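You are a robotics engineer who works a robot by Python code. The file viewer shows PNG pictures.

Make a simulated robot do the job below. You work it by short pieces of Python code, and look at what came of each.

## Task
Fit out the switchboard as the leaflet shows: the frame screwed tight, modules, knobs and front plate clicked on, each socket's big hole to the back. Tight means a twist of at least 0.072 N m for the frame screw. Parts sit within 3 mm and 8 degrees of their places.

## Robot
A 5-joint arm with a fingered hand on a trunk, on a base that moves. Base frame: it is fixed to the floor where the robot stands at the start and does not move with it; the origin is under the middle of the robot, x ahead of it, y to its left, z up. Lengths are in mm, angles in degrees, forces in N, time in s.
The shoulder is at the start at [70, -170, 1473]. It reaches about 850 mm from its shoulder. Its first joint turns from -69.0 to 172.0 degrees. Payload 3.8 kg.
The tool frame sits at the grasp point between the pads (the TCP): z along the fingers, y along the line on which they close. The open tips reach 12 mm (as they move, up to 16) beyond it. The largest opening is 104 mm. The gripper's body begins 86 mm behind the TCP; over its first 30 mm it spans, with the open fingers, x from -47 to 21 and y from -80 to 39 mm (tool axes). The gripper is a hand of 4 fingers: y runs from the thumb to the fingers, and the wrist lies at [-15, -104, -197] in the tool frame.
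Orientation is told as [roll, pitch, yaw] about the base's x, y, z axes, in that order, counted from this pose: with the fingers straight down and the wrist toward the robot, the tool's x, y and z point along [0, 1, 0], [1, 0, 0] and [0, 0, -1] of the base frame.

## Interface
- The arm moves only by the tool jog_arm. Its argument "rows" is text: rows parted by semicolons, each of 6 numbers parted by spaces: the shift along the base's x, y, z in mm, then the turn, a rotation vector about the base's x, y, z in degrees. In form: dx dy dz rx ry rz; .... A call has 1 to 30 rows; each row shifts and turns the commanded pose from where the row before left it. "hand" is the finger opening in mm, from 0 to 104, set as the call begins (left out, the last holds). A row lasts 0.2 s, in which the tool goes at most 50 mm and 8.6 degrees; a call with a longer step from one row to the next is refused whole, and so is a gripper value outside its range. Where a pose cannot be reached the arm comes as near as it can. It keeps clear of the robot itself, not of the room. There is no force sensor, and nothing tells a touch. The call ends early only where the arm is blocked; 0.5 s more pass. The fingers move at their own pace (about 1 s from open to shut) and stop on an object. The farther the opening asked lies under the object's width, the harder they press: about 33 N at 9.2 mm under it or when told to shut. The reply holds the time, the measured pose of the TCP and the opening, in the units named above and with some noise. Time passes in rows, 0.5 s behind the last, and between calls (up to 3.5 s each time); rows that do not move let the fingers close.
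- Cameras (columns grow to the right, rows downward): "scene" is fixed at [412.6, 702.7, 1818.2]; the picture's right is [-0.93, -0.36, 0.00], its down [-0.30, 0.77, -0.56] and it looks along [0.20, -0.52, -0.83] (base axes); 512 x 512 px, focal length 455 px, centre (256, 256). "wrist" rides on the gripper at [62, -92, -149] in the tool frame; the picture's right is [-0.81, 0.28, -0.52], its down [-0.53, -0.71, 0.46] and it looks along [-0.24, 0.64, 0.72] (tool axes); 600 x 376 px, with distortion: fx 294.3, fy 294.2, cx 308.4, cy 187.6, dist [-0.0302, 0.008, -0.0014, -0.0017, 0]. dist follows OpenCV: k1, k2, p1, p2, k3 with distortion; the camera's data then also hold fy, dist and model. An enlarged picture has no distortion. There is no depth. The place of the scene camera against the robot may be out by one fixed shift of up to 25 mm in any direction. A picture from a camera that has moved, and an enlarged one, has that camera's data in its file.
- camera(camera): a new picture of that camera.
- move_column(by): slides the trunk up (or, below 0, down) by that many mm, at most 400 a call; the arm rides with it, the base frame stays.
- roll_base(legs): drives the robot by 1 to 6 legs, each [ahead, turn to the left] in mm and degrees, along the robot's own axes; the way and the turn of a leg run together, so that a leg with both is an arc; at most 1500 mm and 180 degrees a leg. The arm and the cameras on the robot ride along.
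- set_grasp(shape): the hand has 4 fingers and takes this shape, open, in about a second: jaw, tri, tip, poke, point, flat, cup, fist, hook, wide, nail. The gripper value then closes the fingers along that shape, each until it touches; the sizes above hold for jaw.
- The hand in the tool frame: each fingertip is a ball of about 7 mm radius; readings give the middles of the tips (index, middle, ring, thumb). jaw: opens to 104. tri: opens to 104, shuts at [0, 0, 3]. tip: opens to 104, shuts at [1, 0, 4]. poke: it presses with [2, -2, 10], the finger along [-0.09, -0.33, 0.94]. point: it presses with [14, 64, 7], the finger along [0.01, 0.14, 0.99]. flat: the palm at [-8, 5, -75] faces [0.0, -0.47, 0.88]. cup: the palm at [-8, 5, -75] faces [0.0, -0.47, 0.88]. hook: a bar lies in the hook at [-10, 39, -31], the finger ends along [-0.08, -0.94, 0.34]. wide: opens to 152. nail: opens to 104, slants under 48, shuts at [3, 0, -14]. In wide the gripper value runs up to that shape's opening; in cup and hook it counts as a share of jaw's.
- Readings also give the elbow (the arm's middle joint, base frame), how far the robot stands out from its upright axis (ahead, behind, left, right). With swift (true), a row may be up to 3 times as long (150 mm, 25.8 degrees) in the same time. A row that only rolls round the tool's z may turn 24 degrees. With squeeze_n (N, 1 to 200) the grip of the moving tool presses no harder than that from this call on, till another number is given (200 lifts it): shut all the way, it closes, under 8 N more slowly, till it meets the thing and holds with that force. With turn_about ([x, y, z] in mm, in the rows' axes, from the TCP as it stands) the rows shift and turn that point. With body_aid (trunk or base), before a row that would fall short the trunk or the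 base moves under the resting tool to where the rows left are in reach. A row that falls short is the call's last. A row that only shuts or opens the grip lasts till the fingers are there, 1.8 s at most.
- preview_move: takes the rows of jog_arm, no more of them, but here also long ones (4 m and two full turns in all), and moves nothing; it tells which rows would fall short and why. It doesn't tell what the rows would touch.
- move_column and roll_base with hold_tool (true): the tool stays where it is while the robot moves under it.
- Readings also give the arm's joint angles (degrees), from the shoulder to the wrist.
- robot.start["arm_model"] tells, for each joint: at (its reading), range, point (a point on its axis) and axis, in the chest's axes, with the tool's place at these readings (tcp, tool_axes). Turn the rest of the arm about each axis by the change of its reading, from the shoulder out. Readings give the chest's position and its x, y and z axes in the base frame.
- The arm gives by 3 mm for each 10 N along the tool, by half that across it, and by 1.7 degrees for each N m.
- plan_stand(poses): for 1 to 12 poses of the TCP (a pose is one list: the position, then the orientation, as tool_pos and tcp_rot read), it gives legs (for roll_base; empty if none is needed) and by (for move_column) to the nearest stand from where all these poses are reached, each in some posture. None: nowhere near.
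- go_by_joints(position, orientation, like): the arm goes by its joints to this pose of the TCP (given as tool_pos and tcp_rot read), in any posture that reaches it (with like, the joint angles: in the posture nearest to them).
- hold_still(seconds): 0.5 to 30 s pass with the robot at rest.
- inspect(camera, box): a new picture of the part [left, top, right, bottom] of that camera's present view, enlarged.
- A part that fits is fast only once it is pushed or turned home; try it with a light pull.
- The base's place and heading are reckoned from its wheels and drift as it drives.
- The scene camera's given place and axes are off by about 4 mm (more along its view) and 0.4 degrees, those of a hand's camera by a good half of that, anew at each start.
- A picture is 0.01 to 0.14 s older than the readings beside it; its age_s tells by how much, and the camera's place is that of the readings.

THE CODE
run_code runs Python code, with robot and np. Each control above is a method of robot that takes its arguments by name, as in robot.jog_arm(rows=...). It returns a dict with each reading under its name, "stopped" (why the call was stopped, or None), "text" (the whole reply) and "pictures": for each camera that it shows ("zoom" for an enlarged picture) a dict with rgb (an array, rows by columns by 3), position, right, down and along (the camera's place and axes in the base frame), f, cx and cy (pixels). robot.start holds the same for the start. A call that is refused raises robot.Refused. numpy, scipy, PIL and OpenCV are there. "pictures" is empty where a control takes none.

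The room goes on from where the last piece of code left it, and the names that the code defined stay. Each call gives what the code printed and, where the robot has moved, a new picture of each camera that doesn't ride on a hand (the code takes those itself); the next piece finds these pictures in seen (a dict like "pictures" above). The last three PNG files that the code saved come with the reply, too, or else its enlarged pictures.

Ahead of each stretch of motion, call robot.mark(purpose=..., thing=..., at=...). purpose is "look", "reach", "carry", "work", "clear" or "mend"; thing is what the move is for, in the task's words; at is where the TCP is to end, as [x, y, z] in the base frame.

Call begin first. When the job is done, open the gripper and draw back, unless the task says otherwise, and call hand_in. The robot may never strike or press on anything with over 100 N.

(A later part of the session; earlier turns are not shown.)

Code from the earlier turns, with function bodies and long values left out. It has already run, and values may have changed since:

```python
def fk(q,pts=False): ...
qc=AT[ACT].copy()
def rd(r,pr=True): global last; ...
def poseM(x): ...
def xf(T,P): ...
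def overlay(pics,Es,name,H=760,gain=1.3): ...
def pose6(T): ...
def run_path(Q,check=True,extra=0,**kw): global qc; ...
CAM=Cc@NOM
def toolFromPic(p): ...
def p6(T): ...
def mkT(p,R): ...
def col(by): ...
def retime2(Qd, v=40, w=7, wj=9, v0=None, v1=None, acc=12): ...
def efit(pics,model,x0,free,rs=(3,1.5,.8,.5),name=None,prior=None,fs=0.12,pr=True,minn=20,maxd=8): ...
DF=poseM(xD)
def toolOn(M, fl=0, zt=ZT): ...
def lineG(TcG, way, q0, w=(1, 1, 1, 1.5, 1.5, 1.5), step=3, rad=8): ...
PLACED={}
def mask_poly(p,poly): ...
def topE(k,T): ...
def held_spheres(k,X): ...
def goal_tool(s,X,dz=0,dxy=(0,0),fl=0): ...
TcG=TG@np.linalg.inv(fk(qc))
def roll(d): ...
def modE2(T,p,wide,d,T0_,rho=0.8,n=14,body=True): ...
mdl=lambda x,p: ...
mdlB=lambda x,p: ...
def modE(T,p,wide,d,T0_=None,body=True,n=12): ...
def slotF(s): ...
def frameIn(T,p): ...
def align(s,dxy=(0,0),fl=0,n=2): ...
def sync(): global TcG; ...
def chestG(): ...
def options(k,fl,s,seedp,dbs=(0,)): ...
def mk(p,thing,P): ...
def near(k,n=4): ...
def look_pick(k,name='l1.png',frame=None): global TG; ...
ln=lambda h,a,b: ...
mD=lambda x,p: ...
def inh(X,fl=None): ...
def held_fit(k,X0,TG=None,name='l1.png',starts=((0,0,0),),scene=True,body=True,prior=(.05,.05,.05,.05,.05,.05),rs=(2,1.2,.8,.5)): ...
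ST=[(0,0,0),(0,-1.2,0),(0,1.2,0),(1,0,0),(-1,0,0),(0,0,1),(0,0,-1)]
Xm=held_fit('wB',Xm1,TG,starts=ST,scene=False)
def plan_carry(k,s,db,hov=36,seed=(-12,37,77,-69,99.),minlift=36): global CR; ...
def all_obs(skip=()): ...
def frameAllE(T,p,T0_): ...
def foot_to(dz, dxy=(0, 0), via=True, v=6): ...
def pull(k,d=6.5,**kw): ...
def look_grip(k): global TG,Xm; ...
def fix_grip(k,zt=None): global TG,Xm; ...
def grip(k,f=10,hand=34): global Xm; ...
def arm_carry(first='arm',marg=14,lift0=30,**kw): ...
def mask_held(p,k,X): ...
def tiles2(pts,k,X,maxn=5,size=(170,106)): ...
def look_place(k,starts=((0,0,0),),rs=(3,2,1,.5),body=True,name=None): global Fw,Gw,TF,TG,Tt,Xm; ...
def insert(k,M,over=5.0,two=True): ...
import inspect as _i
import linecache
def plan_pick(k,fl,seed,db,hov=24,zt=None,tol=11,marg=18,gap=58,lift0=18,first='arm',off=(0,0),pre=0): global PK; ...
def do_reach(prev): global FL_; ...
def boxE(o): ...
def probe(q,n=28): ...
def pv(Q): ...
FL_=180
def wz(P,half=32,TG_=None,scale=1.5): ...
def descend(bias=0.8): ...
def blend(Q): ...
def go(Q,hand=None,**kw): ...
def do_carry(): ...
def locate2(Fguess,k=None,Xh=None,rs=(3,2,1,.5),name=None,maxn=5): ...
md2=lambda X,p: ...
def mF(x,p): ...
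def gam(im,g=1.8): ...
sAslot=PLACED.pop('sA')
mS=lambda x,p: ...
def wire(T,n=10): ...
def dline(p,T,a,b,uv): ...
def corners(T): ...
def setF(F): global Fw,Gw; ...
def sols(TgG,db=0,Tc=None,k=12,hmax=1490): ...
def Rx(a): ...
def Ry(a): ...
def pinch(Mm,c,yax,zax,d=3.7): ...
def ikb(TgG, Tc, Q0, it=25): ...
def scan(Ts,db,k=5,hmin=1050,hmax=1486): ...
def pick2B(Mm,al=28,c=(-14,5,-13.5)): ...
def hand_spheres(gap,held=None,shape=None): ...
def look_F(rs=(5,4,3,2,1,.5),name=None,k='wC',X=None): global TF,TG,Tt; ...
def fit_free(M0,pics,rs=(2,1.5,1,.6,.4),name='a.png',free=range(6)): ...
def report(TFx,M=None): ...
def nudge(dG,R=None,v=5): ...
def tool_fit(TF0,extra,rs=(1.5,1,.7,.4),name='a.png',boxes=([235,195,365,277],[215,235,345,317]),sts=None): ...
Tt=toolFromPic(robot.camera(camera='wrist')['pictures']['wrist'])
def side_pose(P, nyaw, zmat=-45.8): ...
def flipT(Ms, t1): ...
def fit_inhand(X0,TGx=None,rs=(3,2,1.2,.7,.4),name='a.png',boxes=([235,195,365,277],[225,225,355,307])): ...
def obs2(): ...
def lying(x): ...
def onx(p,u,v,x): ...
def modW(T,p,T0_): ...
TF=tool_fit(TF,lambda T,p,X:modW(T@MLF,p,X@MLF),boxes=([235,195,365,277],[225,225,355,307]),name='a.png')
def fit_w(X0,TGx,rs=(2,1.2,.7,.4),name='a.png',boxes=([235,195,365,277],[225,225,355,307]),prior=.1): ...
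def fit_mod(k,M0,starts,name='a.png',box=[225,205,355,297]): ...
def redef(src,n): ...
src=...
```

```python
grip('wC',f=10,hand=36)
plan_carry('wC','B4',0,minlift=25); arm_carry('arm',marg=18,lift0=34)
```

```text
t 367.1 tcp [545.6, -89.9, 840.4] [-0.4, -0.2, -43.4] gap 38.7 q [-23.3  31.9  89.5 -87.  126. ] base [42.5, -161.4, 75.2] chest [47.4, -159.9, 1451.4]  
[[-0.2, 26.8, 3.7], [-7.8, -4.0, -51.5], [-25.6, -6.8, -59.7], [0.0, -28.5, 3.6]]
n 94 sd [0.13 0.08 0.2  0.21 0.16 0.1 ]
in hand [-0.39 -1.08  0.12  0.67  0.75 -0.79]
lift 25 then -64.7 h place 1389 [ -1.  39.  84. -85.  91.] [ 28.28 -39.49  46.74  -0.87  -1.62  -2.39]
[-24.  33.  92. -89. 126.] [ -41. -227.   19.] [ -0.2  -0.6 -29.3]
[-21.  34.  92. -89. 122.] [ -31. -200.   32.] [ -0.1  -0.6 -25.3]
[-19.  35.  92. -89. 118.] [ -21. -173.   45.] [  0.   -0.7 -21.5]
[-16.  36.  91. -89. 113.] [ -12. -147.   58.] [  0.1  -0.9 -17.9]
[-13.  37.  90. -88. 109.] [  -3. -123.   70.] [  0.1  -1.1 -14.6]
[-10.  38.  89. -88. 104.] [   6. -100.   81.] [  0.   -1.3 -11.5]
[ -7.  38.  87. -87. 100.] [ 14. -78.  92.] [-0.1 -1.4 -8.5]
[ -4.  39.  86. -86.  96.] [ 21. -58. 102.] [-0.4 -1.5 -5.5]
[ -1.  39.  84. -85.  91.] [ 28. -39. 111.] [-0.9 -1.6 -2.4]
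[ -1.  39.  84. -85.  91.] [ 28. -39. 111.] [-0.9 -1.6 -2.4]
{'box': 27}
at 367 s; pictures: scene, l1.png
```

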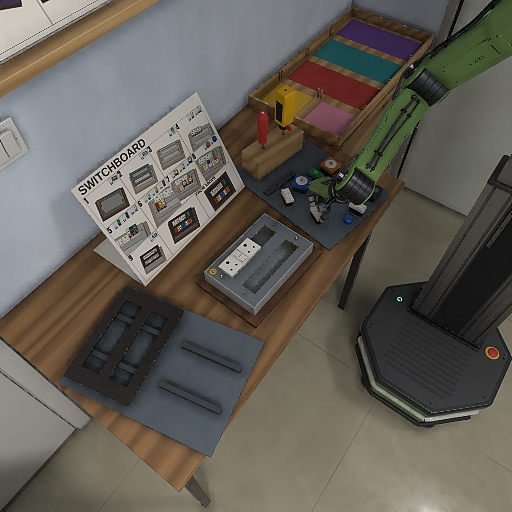

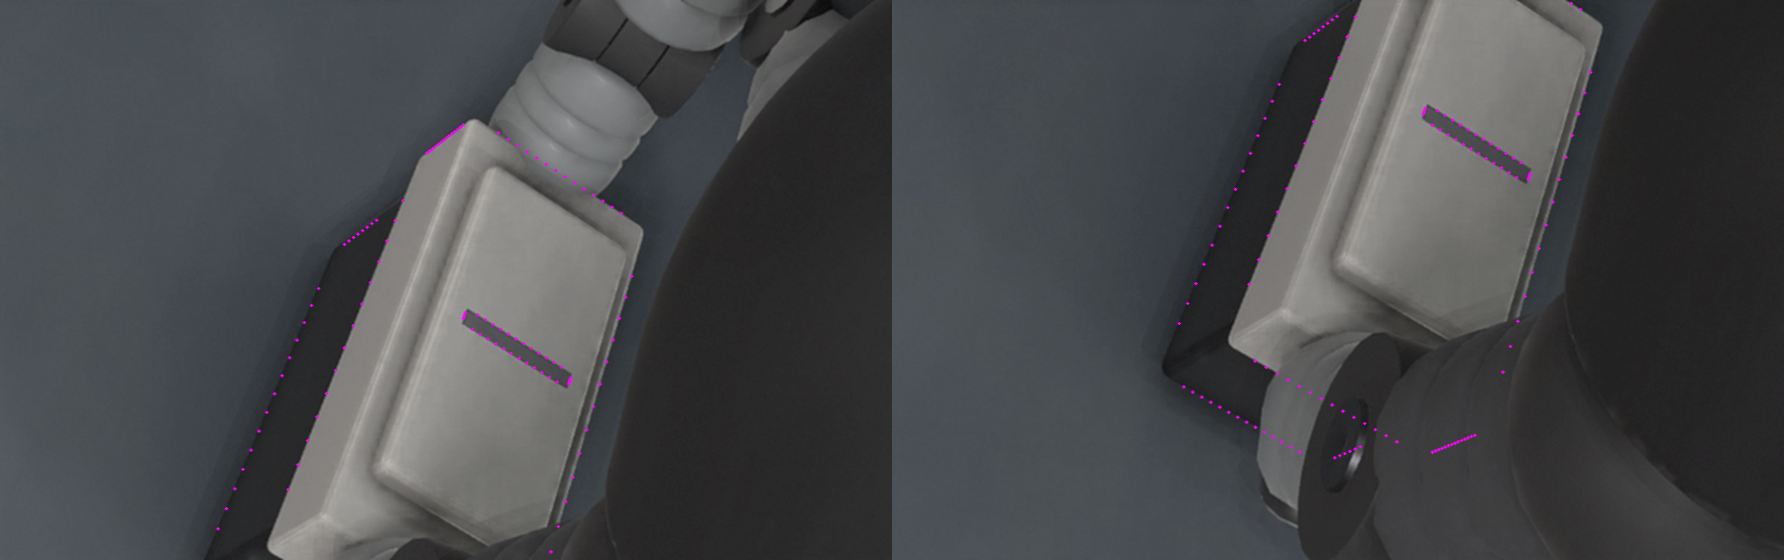

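```python
do_carry(); M=look_place('wC',starts=ST,rs=(5,4,3,2,1,.5),name='a.png')
```

```text
t 368.1 tcp [546.1, -90.4, 864.1] [-0.4, -0.3, -43.4] gap 38.9 q [-23.5  32.   90.  -87.3 126.1] base [42.5, -161.5, 75.2] chest [46.9, -160.0, 1473.3]  
t 370.7 tcp [657.1, 76.7, 964.4] [-0.6, -1.8, -16.6] gap 38.9 q [ -0.9  38.8  84.2 -85.2  91.6] base [42.5, -161.5, 75.2] chest [46.6, -159.6, 1473.4]  
   cmd [657.15  75.24 963.85  -0.96  -1.84 -16.38] dq [-0.14 -0.01  0.39 -0.21  0.42]
t 372.0 tcp [657.4, 76.2, 901.1] [-0.6, -1.7, -16.5] gap 38.9 q [ -0.9  38.7  83.9 -84.8  91.6] base [42.5, -161.4, 75.2] chest [46.9, -160.3, 1410.2]  
frame fit [-1.09  0.43 -0.06 -0.11  0.02  0.07] inl 176 sd [0.02 0.05 0.06 0.04 0.06 0.02]
n 179 sd [0.09 0.06 0.14 0.19 0.15 0.1 ]
in hand [-0.2  -1.23 -0.99  1.25  0.58  0.01] 
module [ 35.2  -33.27  44.59   0.8   -0.91   0.64] foot [ 35.67 -32.84  14.6 ] slot [ 36.   -33.75]
at 372 s; pictures: scene, a.png, l1.png
```

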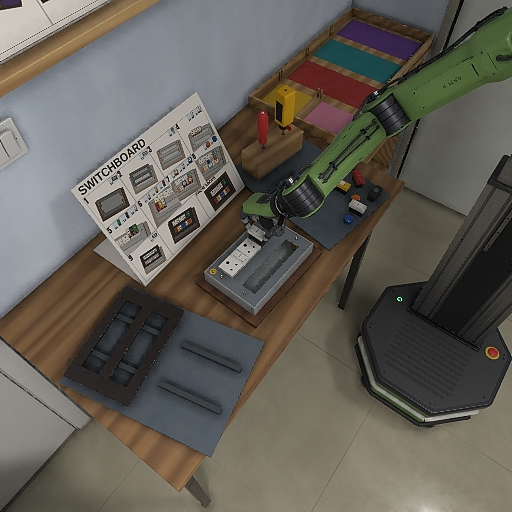

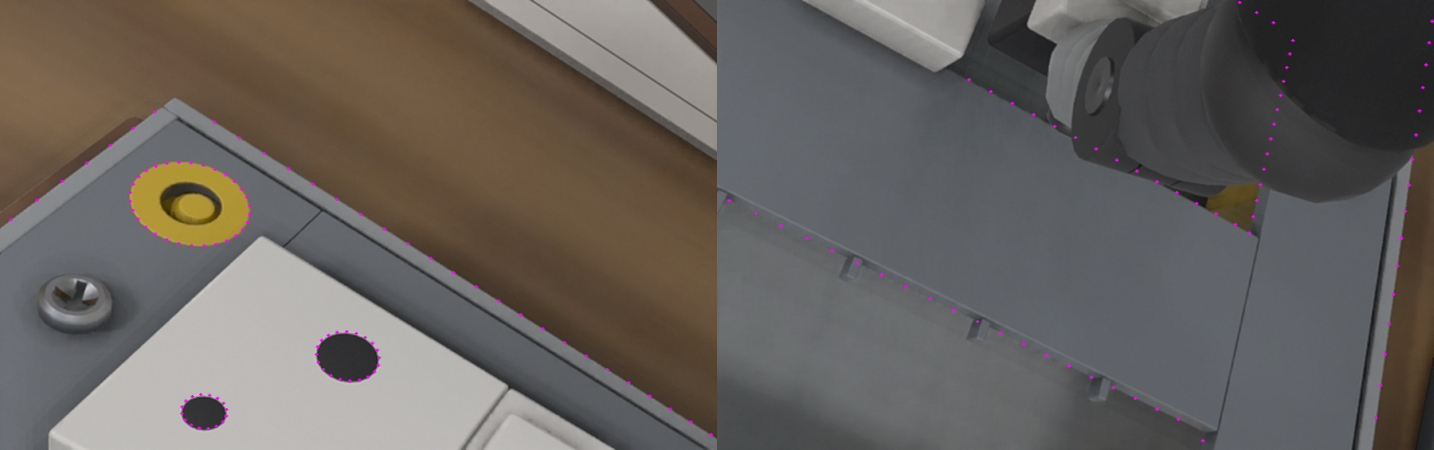

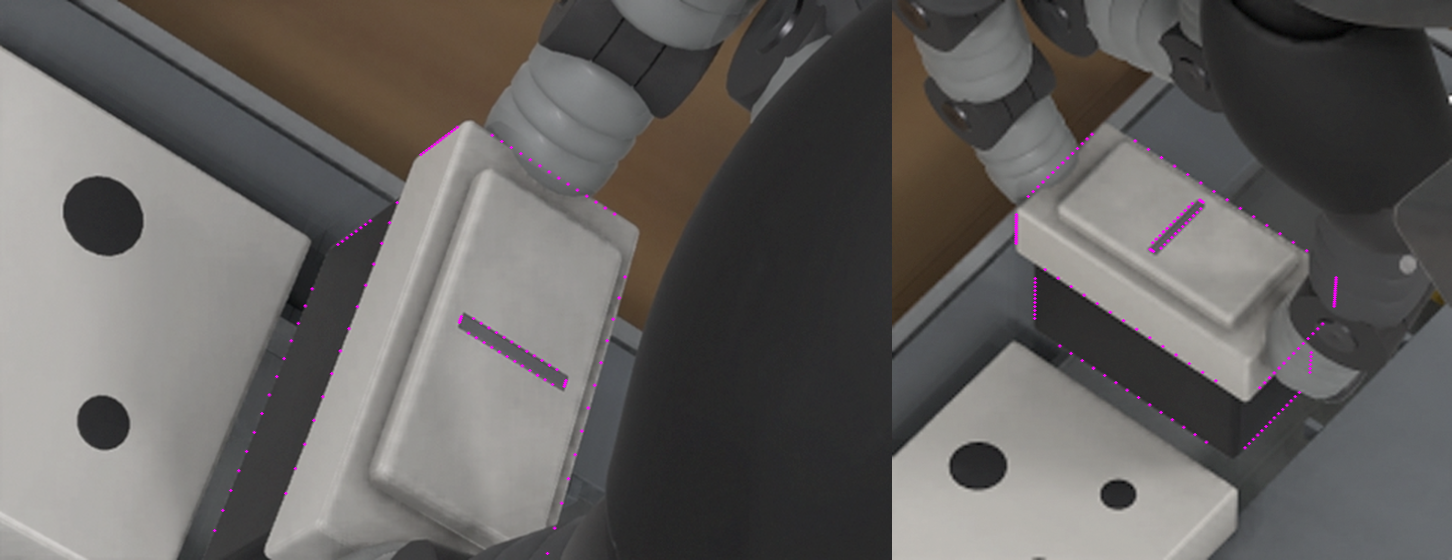

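```python
src=_i.getsource(foot_to).replace("via=True,v=6):","via=True,v=6,lean=0):").replace("pt=xf(Xm,[0,0,-30]);","pt=xf(Xm,[0,0,-30]); Pf=xf(Tg,pt); Rl=DF[:3,:3]@Rx(lean)@DF[:3,:3].T; Tg=mkT(Pf-Rl@Pf,Rl)@Tg;"); redef(src,'ft2')
foot_to(22,(0,-.15),lean=.8); M=look_place('wC',starts=ST,rs=(2,1.5,1,.5))
```

```text
end module [ 35.93 -34.3   33.     0.77  -0.13  -0.  ]
t 373.2 tcp [658.3, 74.9, 889.4] [-0.9, -0.9, -17.0] gap 38.9 q [ -0.1  37.9  80.9 -83.   91.3] base [42.5, -161.5, 75.2] chest [46.9, -160.0, 1410.2]  
   cmd [656.86  74.16 888.12  -0.64  -0.96 -17.19] dq [ 0.23 -0.01 -0.44  0.08 -0.45]
frame fit [ 0.65 -0.46  0.09 -0.01  0.06 -0.11] inl 157 sd [0.02 0.05 0.07 0.04 0.06 0.02]
n 199 sd [0.08 0.06 0.12 0.09 0.18 0.09]
in hand [-0.14 -1.17 -1.05  0.4   0.28 -0.09] 
module [ 36.49 -34.17  32.28  -0.41  -0.4    0.07] foot [ 36.7  -34.39   2.29] slot [ 36.   -33.75]
at 373 s; pictures: scene, l1.png
```

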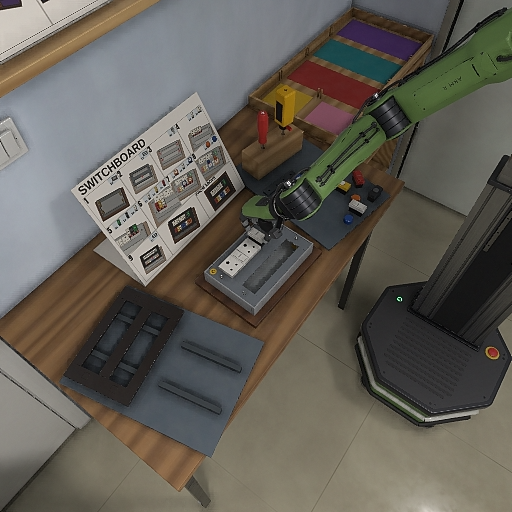

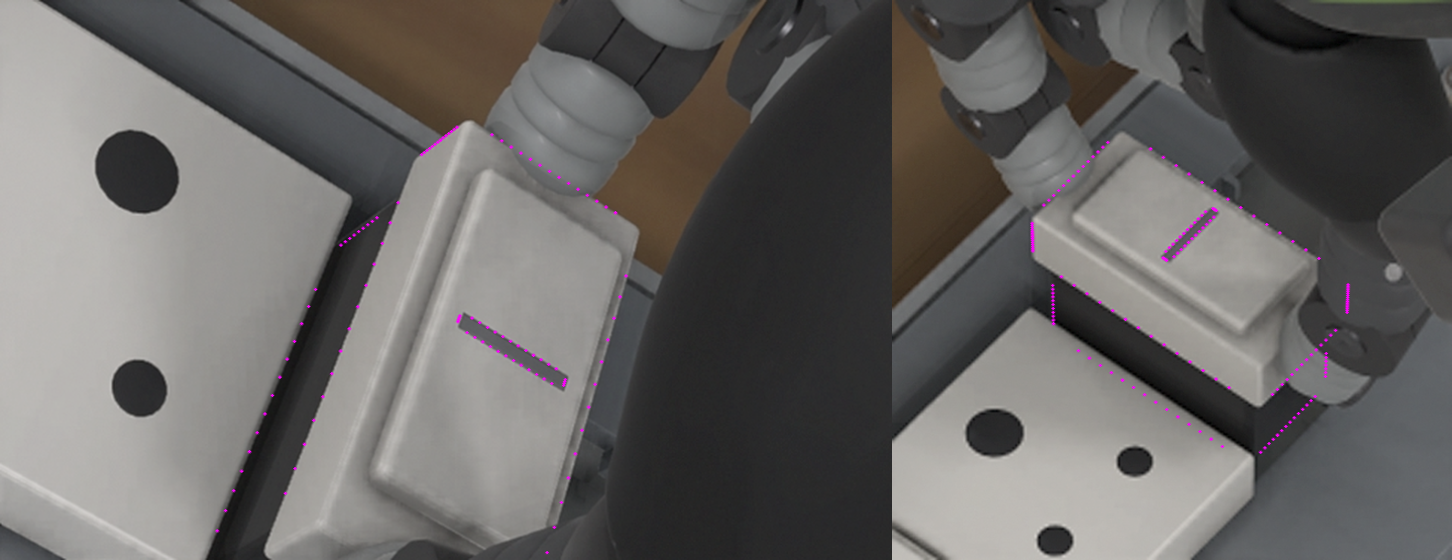

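```python
def set_roll(X,r):
    x=inh(X); x[3]=r; return np.linalg.inv(toolOn(np.eye(4),FL_,0))@poseM(x)
Xm=set_roll(Xm,1.1)
src=_i.getsource(look_place).replace("name=None):","name=None,keep=False):").replace("body=body,rs=(1.5,1,.6,.4))","body=body and not keep,rs=(1.5,1,.6,.4),prior=(.05,.05,.05,1.5,.3,.05) if keep else (.05,)*6)"); redef(src,'lp2')
foot_to(13.5,(0,-.15),lean=.6,v=4); M=look_place('wC',starts=ST,rs=(2,1.5,1,.5),keep=True)
```

```text
end module [ 36.06 -34.23  24.5    0.62   0.11   0.  ]
t 374.3 tcp [657.4, 74.5, 879.7] [-0.5, -0.5, -17.0] gap 39.0 q [ -0.2  37.4  79.9 -81.5  91.6] base [42.5, -161.4, 75.1] chest [46.9, -160.0, 1410.2]  
   cmd [657.52  73.76 879.71  -0.64  -0.43 -17.11] dq [-0.24  0.    0.43 -0.06  0.12]
frame fit [-1.02 -1.23 -0.06  0.05  0.03  0.04] inl 140 sd [0.02 0.05 0.07 0.04 0.06 0.02]
n 195 sd [0.06 0.05 0.1  0.22 0.15 0.09]
in hand [-0.2  -1.16 -0.71  1.94 -0.12 -0.15] 
module [ 35.6  -34.58  25.19   1.52  -0.39   0.02] foot [ 35.81 -33.79  -4.8 ] slot [ 36.   -33.75]
at 374 s; pictures: scene, l1.png
```

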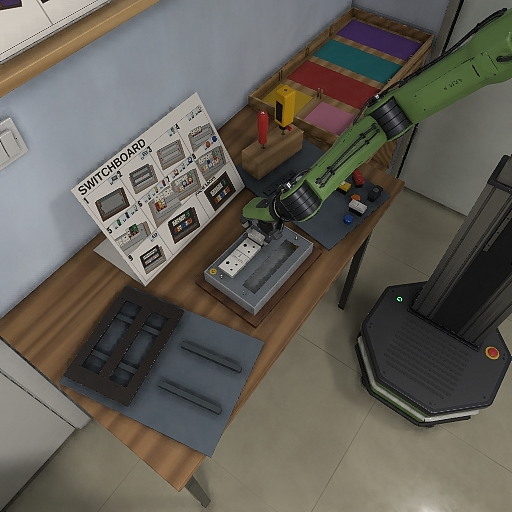

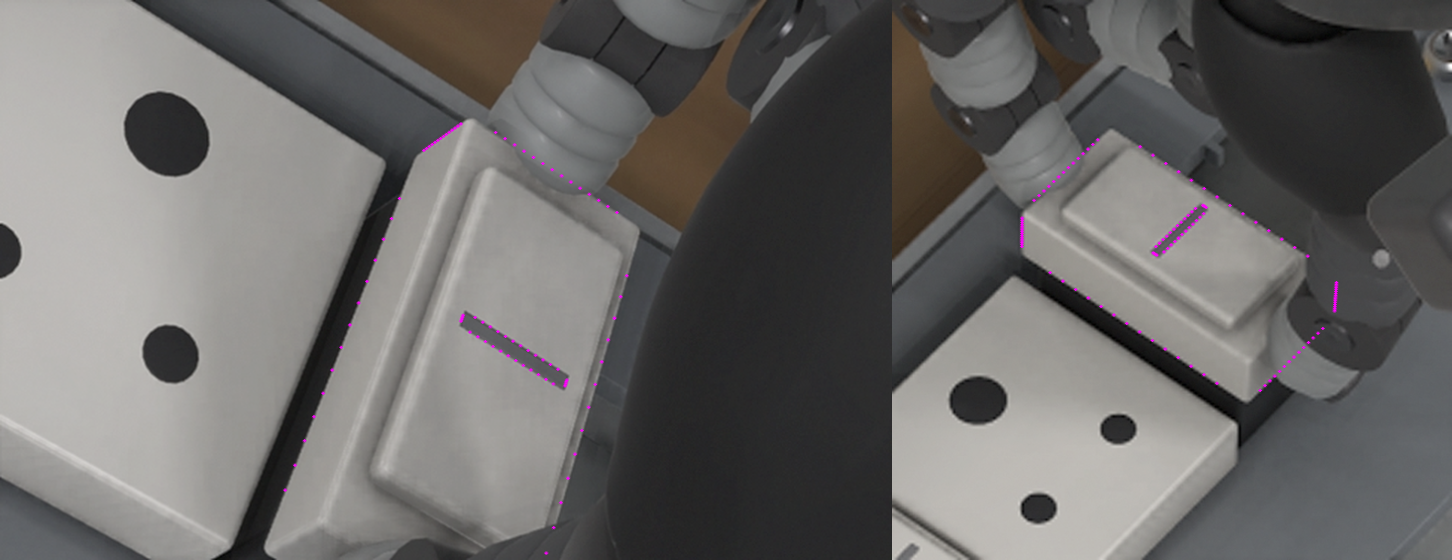

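```python
col(-8.5); M=look_place('wC',starts=[(0,0,0),(0,0,-1.5)],rs=(2,1.5,1,.5),keep=True); print(pose6(TF),last['fingertips'])
```

```text
t 375.0 tcp [657.2, 75.0, 872.9] [-0.4, -0.4, -17.0] gap 39.9 q [ -0.1  37.4  79.7 -81.3  91.6] base [42.5, -161.5, 75.1] chest [46.8, -158.3, 1404.5]  
frame fit [ 0.03 -0.45 -1.42 -0.05 -0.22 -0.15] inl 114 sd [0.03 0.1  0.09 0.07 0.09 0.03]
n 93 sd [0.11 0.09 0.19 0.08 0.26 0.15]
in hand [ 2.08 -1.82 -0.05  1.93  0.27 -1.6 ] 
module [ 39.98 -32.74  20.22   1.66   0.36  -1.21] foot [ 39.81 -31.87  -9.77] slot [ 36.   -33.75]
[ 38.59 -30.93  20.26  -0.27   0.1    0.39] [[-0.2, 26.8, 3.7], [-7.9, -2.6, -58.7], [-24.5, -4.0, -66.4], [-1.6, -27.3, 1.9]]
at 375 s; pictures: scene, l1.png
```

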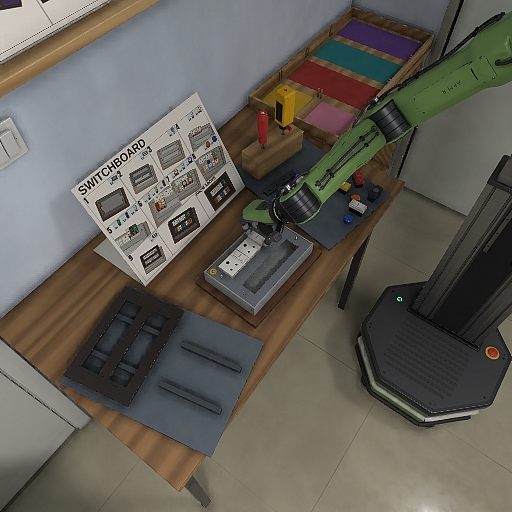

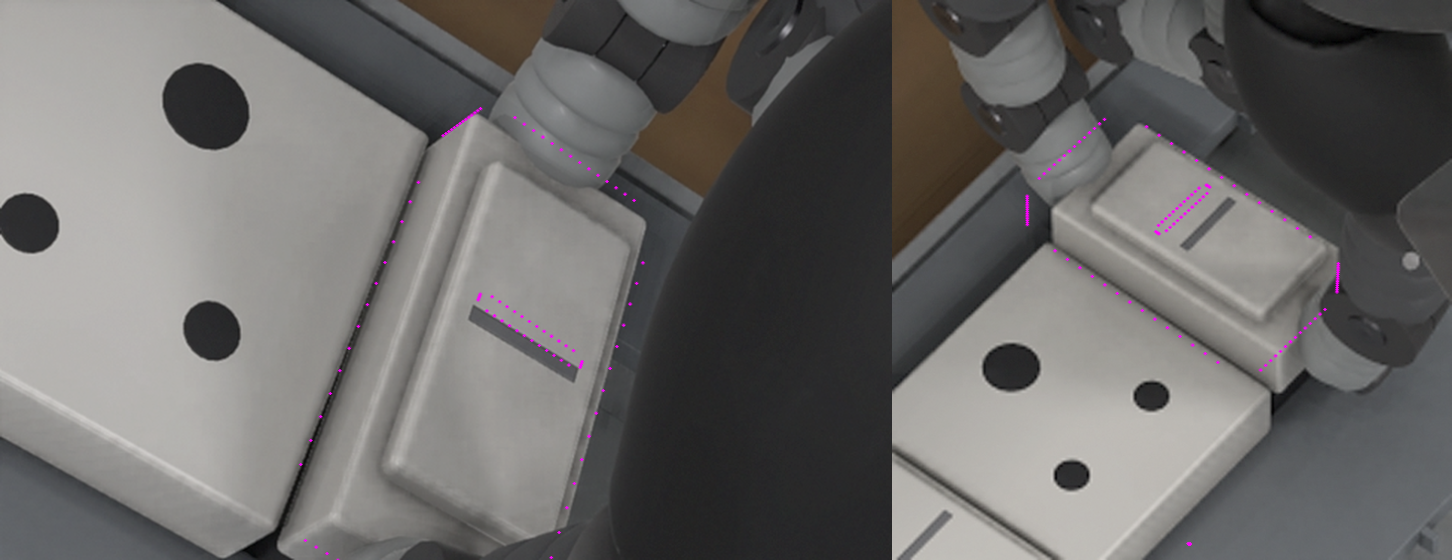

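```python
PM={'sA':poseM([36.2,-.1,10.95,0,0,0]),'wB':poseM([36,33.75,11,0,0,0]),'sB':poseM([36,67.5,11,0,0,0])}
def placedE(T,p,X):
    return np.vstack([e for j in PLACED for e in topE(j,T@PM.get(j,PLACED[j]))]+[np.tile(np.r_[p['position']-1e3*np.array(p['along']),1,0,0],(1,1))])
def locate2(Fguess,k=None,Xh=None,rs=(3,2,1,.5),name=None,maxn=5):
    w=robot.camera(camera='wrist')['pictures']['wrist']; Tt=toolFromPic(w); X=np.linalg.inv(Tt)@Fguess; c={'position':CAM[:3,3],'along':CAM[:3,2]}
    E=frameAllE(X,c,X); ps=tiles2(E[:,:3],k,Xh,maxn); Ep=placedE(X,c,X)[:-1]
    if len(Ep): ps+=tiles2(Ep[:,:3],k,Xh,2)
    C=mkT(np.linalg.inv(X)[:3,3]*[1,1,0],np.eye(3)); Ci=np.linalg.inv(C); Xf=lambda x:X@C@poseM(x)@Ci
    md=lambda x,p:np.vstack([frameAllE(Xf(x),p,X),placedE(Xf(x),p,X)]); u=X[:3,:3].T@(-CAM[:3,3]/np.linalg.norm(CAM[:3,3])); res=[]
    sts=[np.zeros(3),2*u,-2*u]+[np.array(a,float) for a in([(0,3,0),(0,-3,0),(3,0,0),(-3,0,0),(0,0,3),(0,0,-3)] if rs[0]>3 else [(0,1.5,0),(0,-1.5,0),(0,0,1.5),(0,0,-1.5)])]
    for i,d in enumerate(sts):
        try:
            x=efit(ps,md,np.r_[d,0,0,0.],(0,1,2,5),rs=rs,pr=False,maxd=10); x=efit(ps,md,x,range(6),rs=(.6,.4),prior=lambda y:y[3:5]*1.0,pr=False); res.append((efit.n,x))
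        except RuntimeError: continue
        if i==2 and len(res)==3 and np.ptp([r[1][:3] for r in res],axis=0).max()<.15: break
    res.sort(key=lambda r:-r[0]); x=res[0][1]; print('frame fit',x,'inl',[r[0] for r in res])
    if name: overlay([ps[0],ps[-2]],[md(x,p) for p in(ps[0],ps[-2])],name,H=450)
    return Tt,Tt@Xf(x)
TFg=mkT(np.array([36.5,-33.4,19.]),TF[:3,:3]); Fw=Tt@np.linalg.inv(TFg); Fw=poseM(np.r_[p6(Fw)[:3],-.05,-.1,p6(Fw)[5]]); Xm=np.linalg.inv(toolOn(np.eye(4),FL_,0))@poseM([-.2,-1.4,-.3,1.9,0,-.2])
M=look_place('wC',starts=ST,rs=(3,2,1.5,1,.5),keep=True,name='a.png'); print(pose6(TF))
```

```text
frame fit [ 0.09 -0.8   0.69 -0.01 -0.41  0.27] inl [378, 377, 377]
n 170 sd [0.08 0.07 0.14 0.23 0.21 0.12]
in hand [-0.1  -1.16  0.89  1.56  0.01 -0.06] 
module [ 35.61 -33.73  19.5    1.23   0.11   0.06] foot [ 35.55 -33.09 -10.49] slot [ 36.   -33.75]
[ 36.41 -32.58  18.6   -0.33   0.11   0.12]
at 375 s; pictures: a.png, l1.png
```

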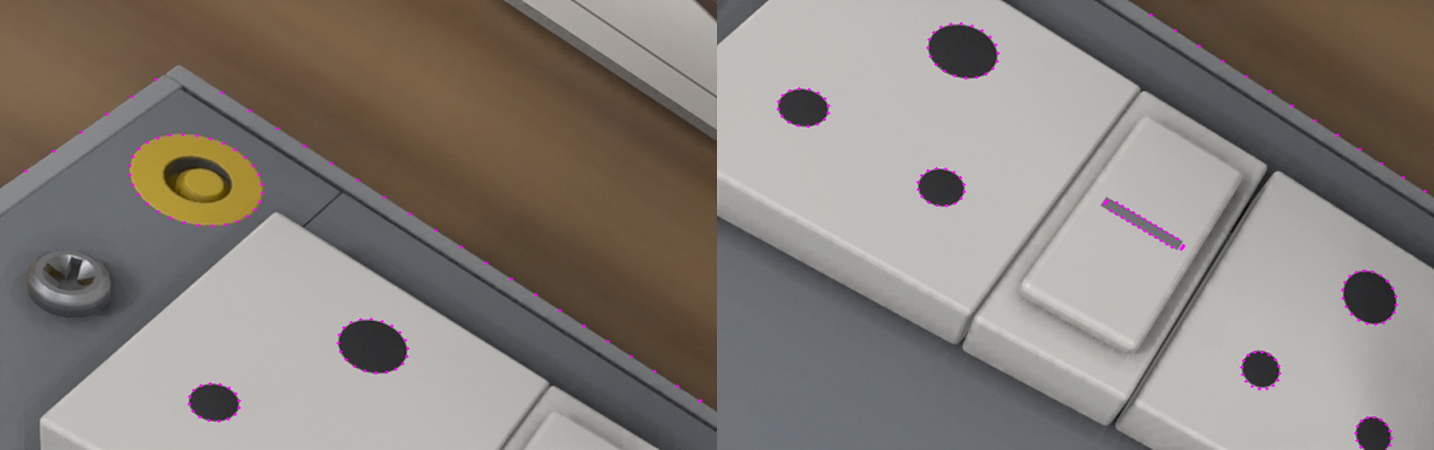

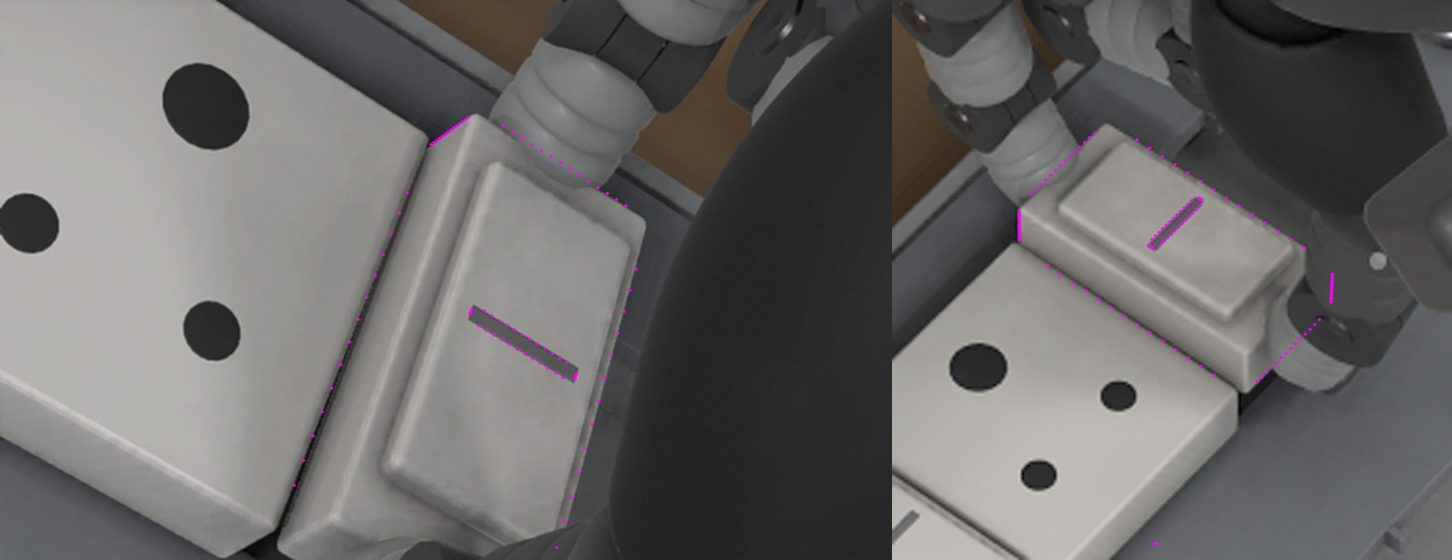

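```python
mk('work','white switch',xf(DF,[36.5,-33,11])); rd(robot.jog_arm(rows='0 0 0 0 0 0',hand=35,squeeze_n=14)); col(-8.5)
M=look_place('wC',starts=[(0,0,0),(0,0,-1.5),(0,0,1.5)],rs=(3,2,1.5,1,.5),keep=True); print(pose6(TF),last['fingertips'])
```

```text
t 375.6 tcp [657.2, 75.1, 872.7] [-0.4, -0.4, -17.0] gap 39.9 q [  0.   37.4  79.6 -81.2  91.5] base [42.5, -161.4, 75.2] chest [46.7, -158.3, 1404.5]  
t 376.4 tcp [657.1, 75.2, 869.1] [-0.2, -0.7, -17.1] gap 40.2 q [  0.   37.7  80.4 -82.1  91.6] base [42.5, -161.5, 75.1] chest [45.9, -160.5, 1393.4]  
frame fit [ 0.03 -0.08 -0.04  0.02 -0.36 -0.03] inl [402, 400, 394]
n 136 sd [0.09 0.08 0.16 0.24 0.19 0.17]
in hand [ 0.17 -1.49  1.71  0.66  0.01  0.95] 
module [ 35.5  -33.51  15.84   0.52  -0.2    1.02] foot [ 35.59 -33.23 -14.16] slot [ 36.   -33.75]
[ 36.03 -32.02  14.14  -0.13  -0.21   0.08] [[-0.2, 26.8, 3.7], [-7.9, -2.6, -58.7], [-24.5, -4.0, -66.4], [-0.8, -26.9, 2.0]]
at 376 s; pictures: scene, l1.png
```

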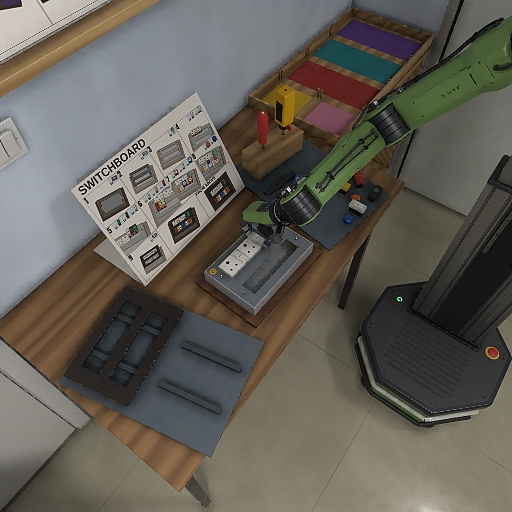

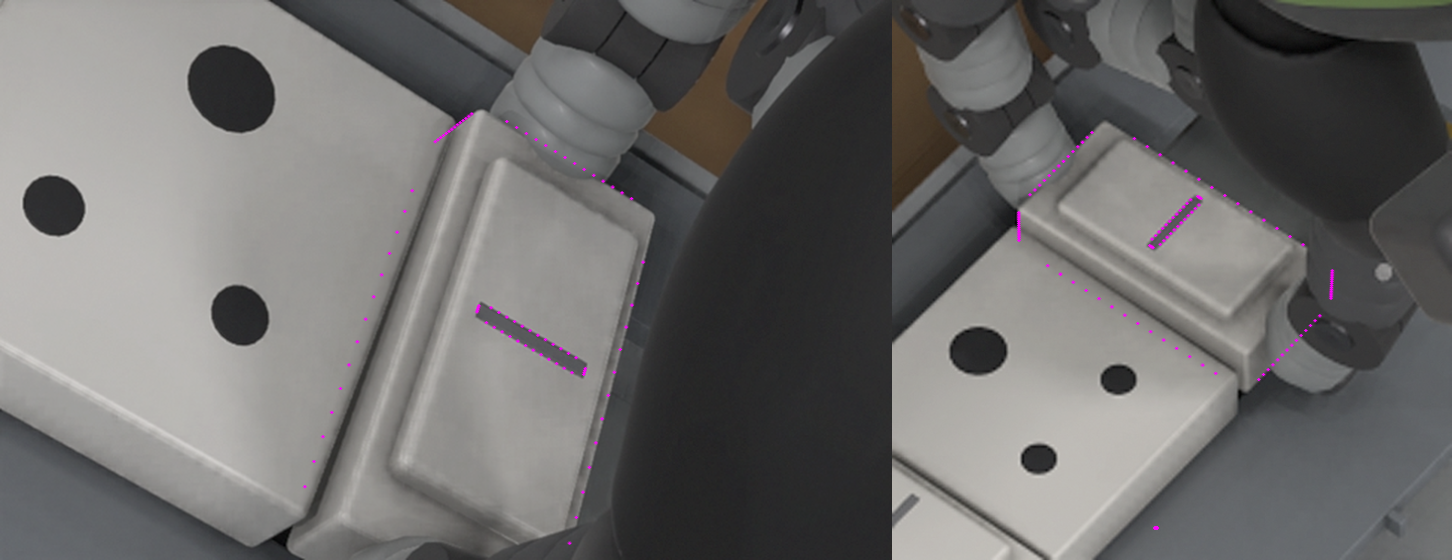

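```python
def push(dF,v=3,**kw):
    sync(); A=TcG@fk(qc); B=A.copy(); B[:3,3]+=DF[:3,:3]@np.array(dF,float); Qd=lineG(TcG,[B],qc,step=.7,rad=1); run_path(retime2(Qd,v=v,w=3,v0=4,v1=3),**kw)
push([.8,-2.2,-6]); M=look_place('wC',starts=[(0,0,0),(0,0,-1.5),(0,0,1.5),(0,0,3)],rs=(3,2,1.5,1,.5),keep=True); print(pose6(TF),last['fingertips'])
```

```text
t 377.4 tcp [657.4, 76.4, 864.3] [0.1, -0.4, -16.9] gap 36.3 q [  0.2  37.4  79.2 -80.8  91.6] base [42.5, -161.4, 75.2] chest [43.5, -161.2, 1393.8]  
   cmd [656.22  72.84 864.51  -0.23  -0.64 -17.02] dq [ 0.41 -0.09 -0.27  0.15 -0.14]
frame fit [-0.62  1.26 -1.52  0.12 -0.1   0.17] inl [378, 376, 374]
n 103 sd [0.1  0.08 0.19 0.08 0.2  0.16]
in hand [ 0.35 -4.79  2.49  0.65 -0.05 -0.1 ] 
module [ 35.67 -36.01  12.96   0.76  -0.16   0.1 ] foot [ 35.75 -35.61 -17.04] slot [ 36.   -33.75]
[ 36.01 -31.21  10.48   0.11  -0.11   0.2 ] [[2.1, 23.6, 2.7], [-7.9, -2.6, -58.7], [-24.5, -4.0, -66.4], [-0.2, -24.6, 2.3]]
at 377 s; pictures: scene, l1.png
```

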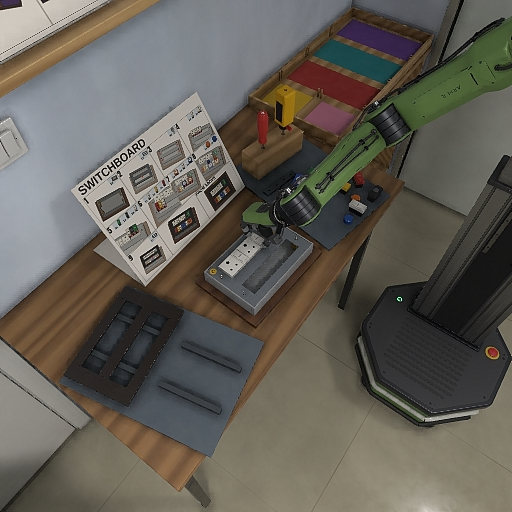

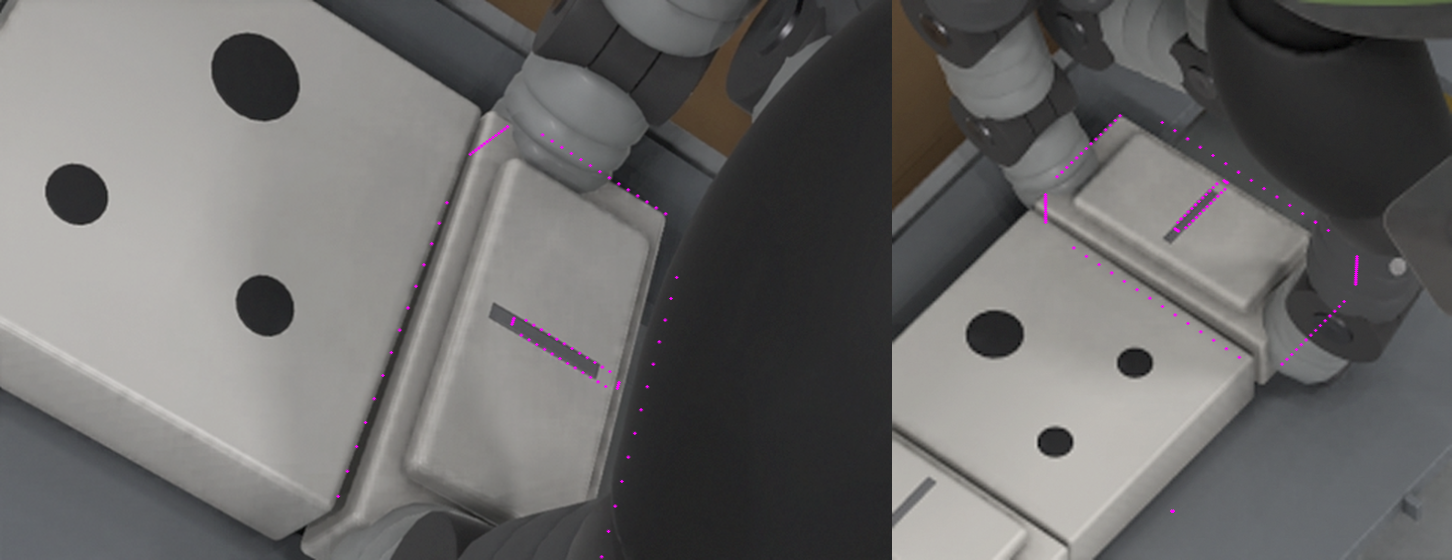

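```python
push([-.3,.7,25],v=8,hand=54,squeeze_n=10); rd(robot.jog_arm(rows='0 0 0 0 0 0',hand=15)); look_F(rs=(3,2,1,.5)); print(last['fingertips'])
Mc=fit_mod('wC',poseM([36,-33.75,13,0,0,0]),[poseM([36,-33.75,13,0,0,0]),poseM([36,-33.75,11,0,0,0])])
```

```text
t 378.9 tcp [655.9, 75.2, 882.9] [-0.8, -1.7, -17.5] gap 54.1 q [ -0.9  38.7  83.9 -85.5  92.1] base [42.5, -161.5, 75.1] chest [45.9, -158.4, 1394.5]  
   cmd [657.72  78.96 888.87  -0.4   -1.97 -17.19] dq [-0.51 -0.22 -0.14  0.09  0.21]
t 380.7 tcp [656.0, 75.3, 882.4] [-0.8, -1.7, -17.5] gap 10.6 q [ -0.9  38.7  83.8 -85.4  92.1] base [42.5, -161.4, 75.2] chest [46.1, -158.3, 1394.5]  
frame fit [-0.75 -1.71  0.78 -0.04  0.02 -0.26] inl [305, 298, 296]
TF [ 36.47 -34.36  28.1   -0.72  -1.39  -0.21]
[[1.1, 12.4, 4.5], [-9.0, -4.7, -49.2], [-24.3, -7.3, -56.6], [0.4, -15.6, 2.7]]
wC 127 [ 36.39 -33.93  12.73   0.07   1.11   0.58]
at 381 s; pictures: scene, a.png
```

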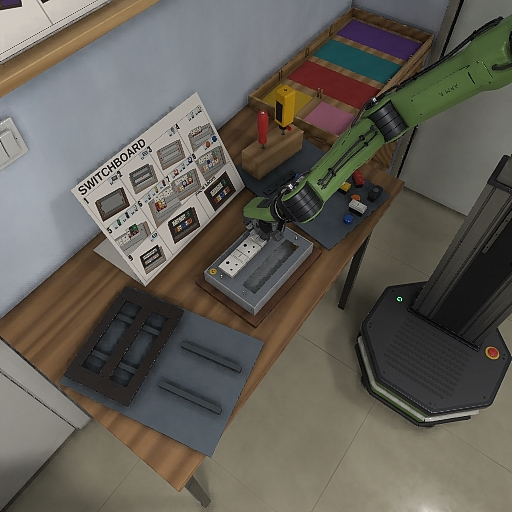

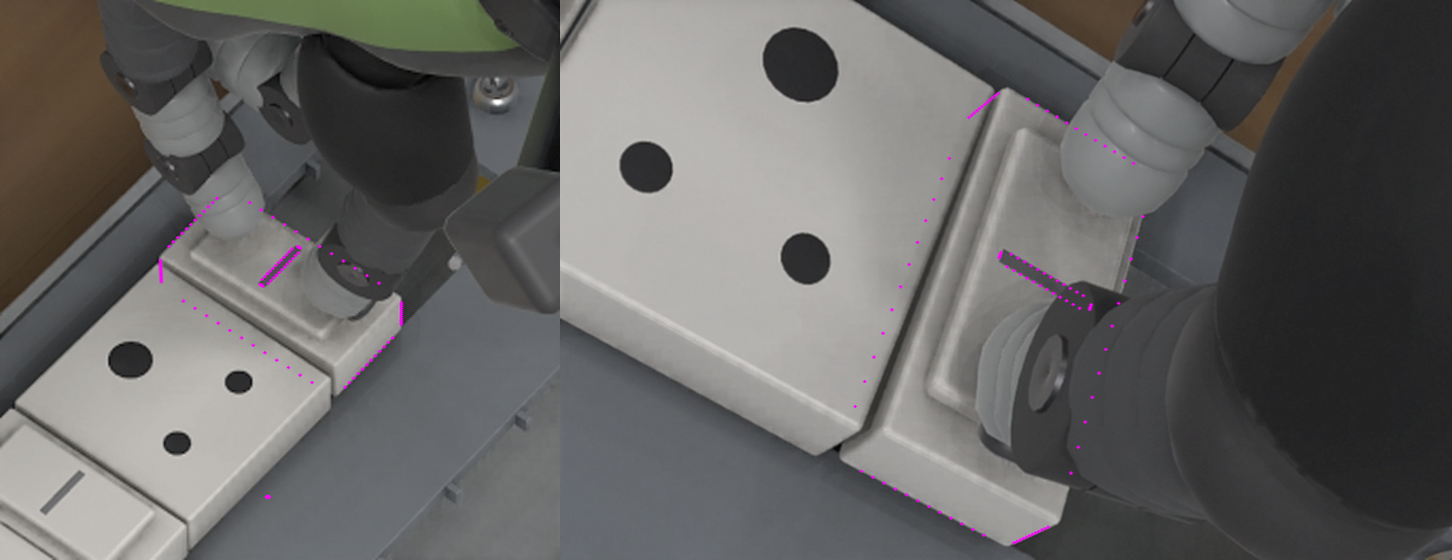

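```python
push([.8,-1.2,-10],v=4); look_F(rs=(3,2,1,.5)); print(last['fingertips'])
Mc=fit_mod('wC',poseM([36,-33.75,12,0,0,0]),[poseM([36,-33.75,13,0,0,0]),poseM([36,-33.75,11,0,0,0])])
```

```text
t 381.8 tcp [658.1, 72.6, 880.0] [-0.4, -1.7, -17.3] gap 16.9 q [ -0.6  38.5  82.4 -84.   92. ] base [42.5, -161.5, 75.1] chest [44.8, -160.7, 1394.3]  
   cmd [655.7   70.97 874.89  -0.67  -1.33 -17.31] dq [ 0.24  0.32  0.44 -0.53 -0.08]
frame fit [ 0.81  1.36  0.24 -0.08 -0.18  0.13] inl [394, 393, 390]
TF [ 37.77 -34.23  24.69  -0.43  -1.19  -0.15]
[[1.1, 12.4, 4.5], [-8.7, -5.0, -47.1], [-24.3, -7.3, -56.6], [0.6, -15.1, 2.5]]
wC 122 [ 36.5  -33.68  11.65  -0.44   1.97   0.76]
at 382 s; pictures: scene, a.png
```

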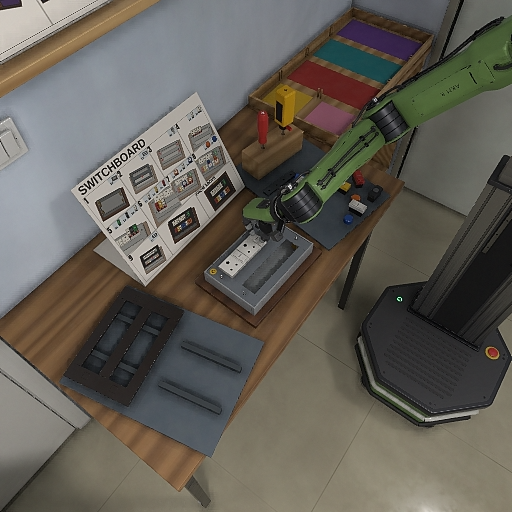

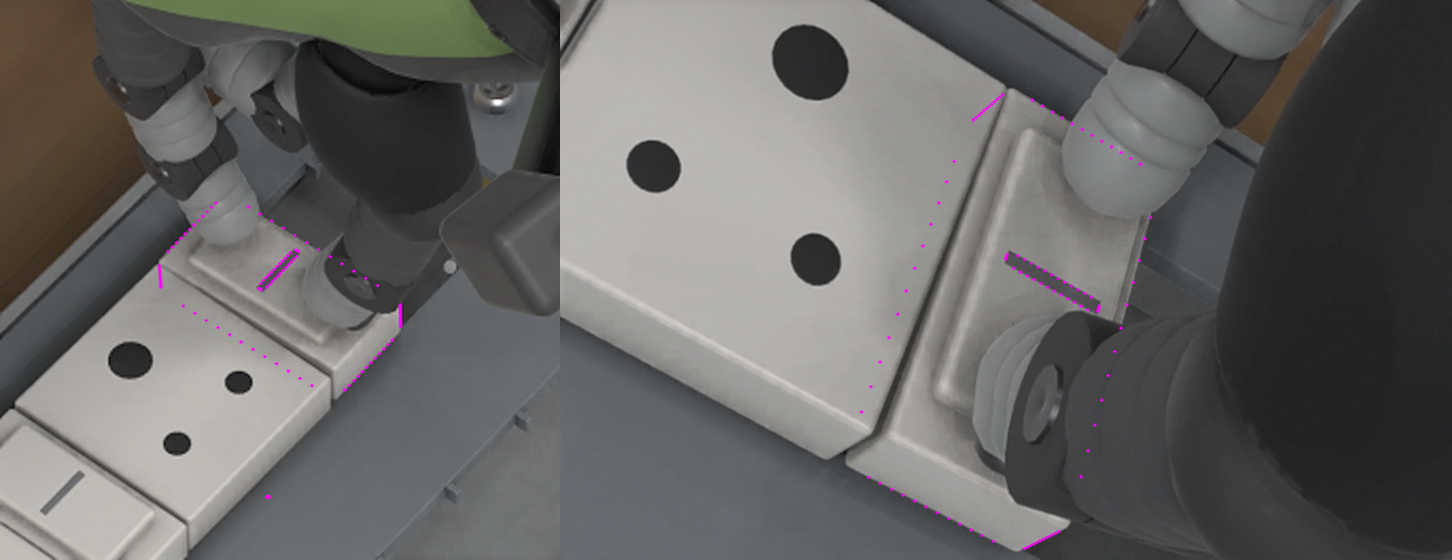

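```python
push([-2,-1,-4],v=3); look_F(rs=(3,2,1,.5)); print(last['fingertips'])
Mc=fit_mod('wC',poseM([36,-33.75,12,0,0,0]),[poseM([36,-33.75,12,0,0,0]),poseM([36,-33.75,11,0,0,0])])
```

```text
t 382.7 tcp [652.1, 75.8, 876.4] [-0.2, -1.1, -17.3] gap 16.9 q [ -0.6  37.9  82.3 -83.6  92.2] base [42.5, -161.4, 75.2] chest [42.0, -159.0, 1393.1]  
   cmd [653.66  74.32 875.79  -0.47  -1.44 -17.22] dq [ 0.16 -0.28  0.19 -0.1   0.09]
frame fit [ 0.87 -1.29  0.06 -0.06 -0.11 -0.05] inl [345, 341, 341]
TF [ 30.54 -32.98  21.3   -0.15  -0.63  -0.09]
[[2.1, 2.7, 0.0], [-8.9, -2.6, -51.3], [-25.4, -6.2, -60.7], [-1.0, -11.9, 0.7]]
wC 77 [ 36.73 -34.82   9.4    0.63  -0.62   0.43]
at 383 s; pictures: scene, a.png
```

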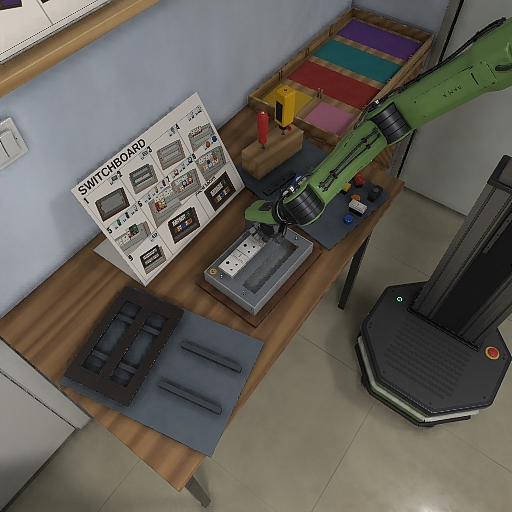

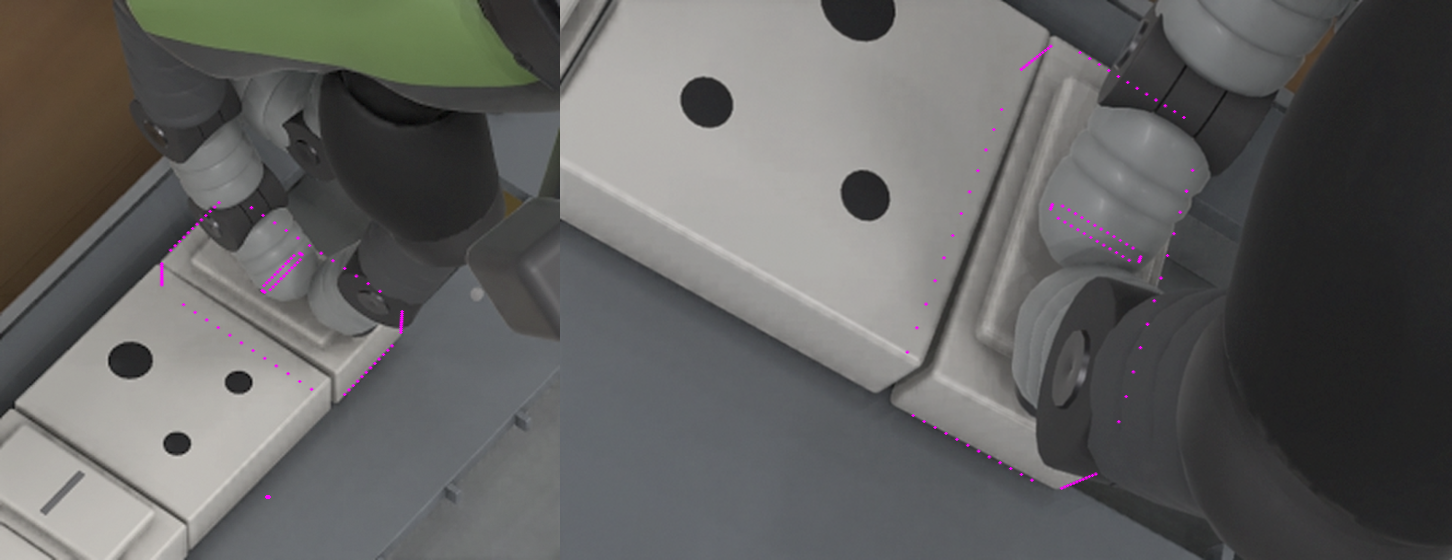

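```python
push([1.5,2.5,15.5],v=6); look_F(rs=(4,3,2,1,.5)); print(last['fingertips'])
Mc=fit_mod('wC',poseM([36,-33.75,12,0,0,0]),[poseM([36,-33.75,12.5,0,0,0]),poseM([36,-33.75,11,0,0,0])])
```

```text
t 384.0 tcp [657.4, 72.6, 883.9] [-0.9, -2.0, -17.3] gap 14.5 q [ -0.9  38.8  84.  -85.6  92. ] base [42.5, -161.4, 75.1] chest [47.5, -159.8, 1393.1]  
   cmd [656.98  77.81 888.66  -0.46  -1.88 -17.41] dq [-0.49 -0.02 -0.57  0.67 -0.04]
frame fit [-0.6   0.78  0.23 -0.05 -0.    0.05] inl [324, 319, 318]
TF [ 37.29 -34.41  29.48  -0.87  -1.51  -0.12]
[[-0.3, 15.2, 3.6], [-7.7, -4.7, -47.4], [-25.5, -7.7, -55.8], [0.4, -14.6, 1.8]]
wC 102 [ 36.26 -34.08  10.91  -2.67   0.    -0.97]
at 384 s; pictures: scene, a.png
```

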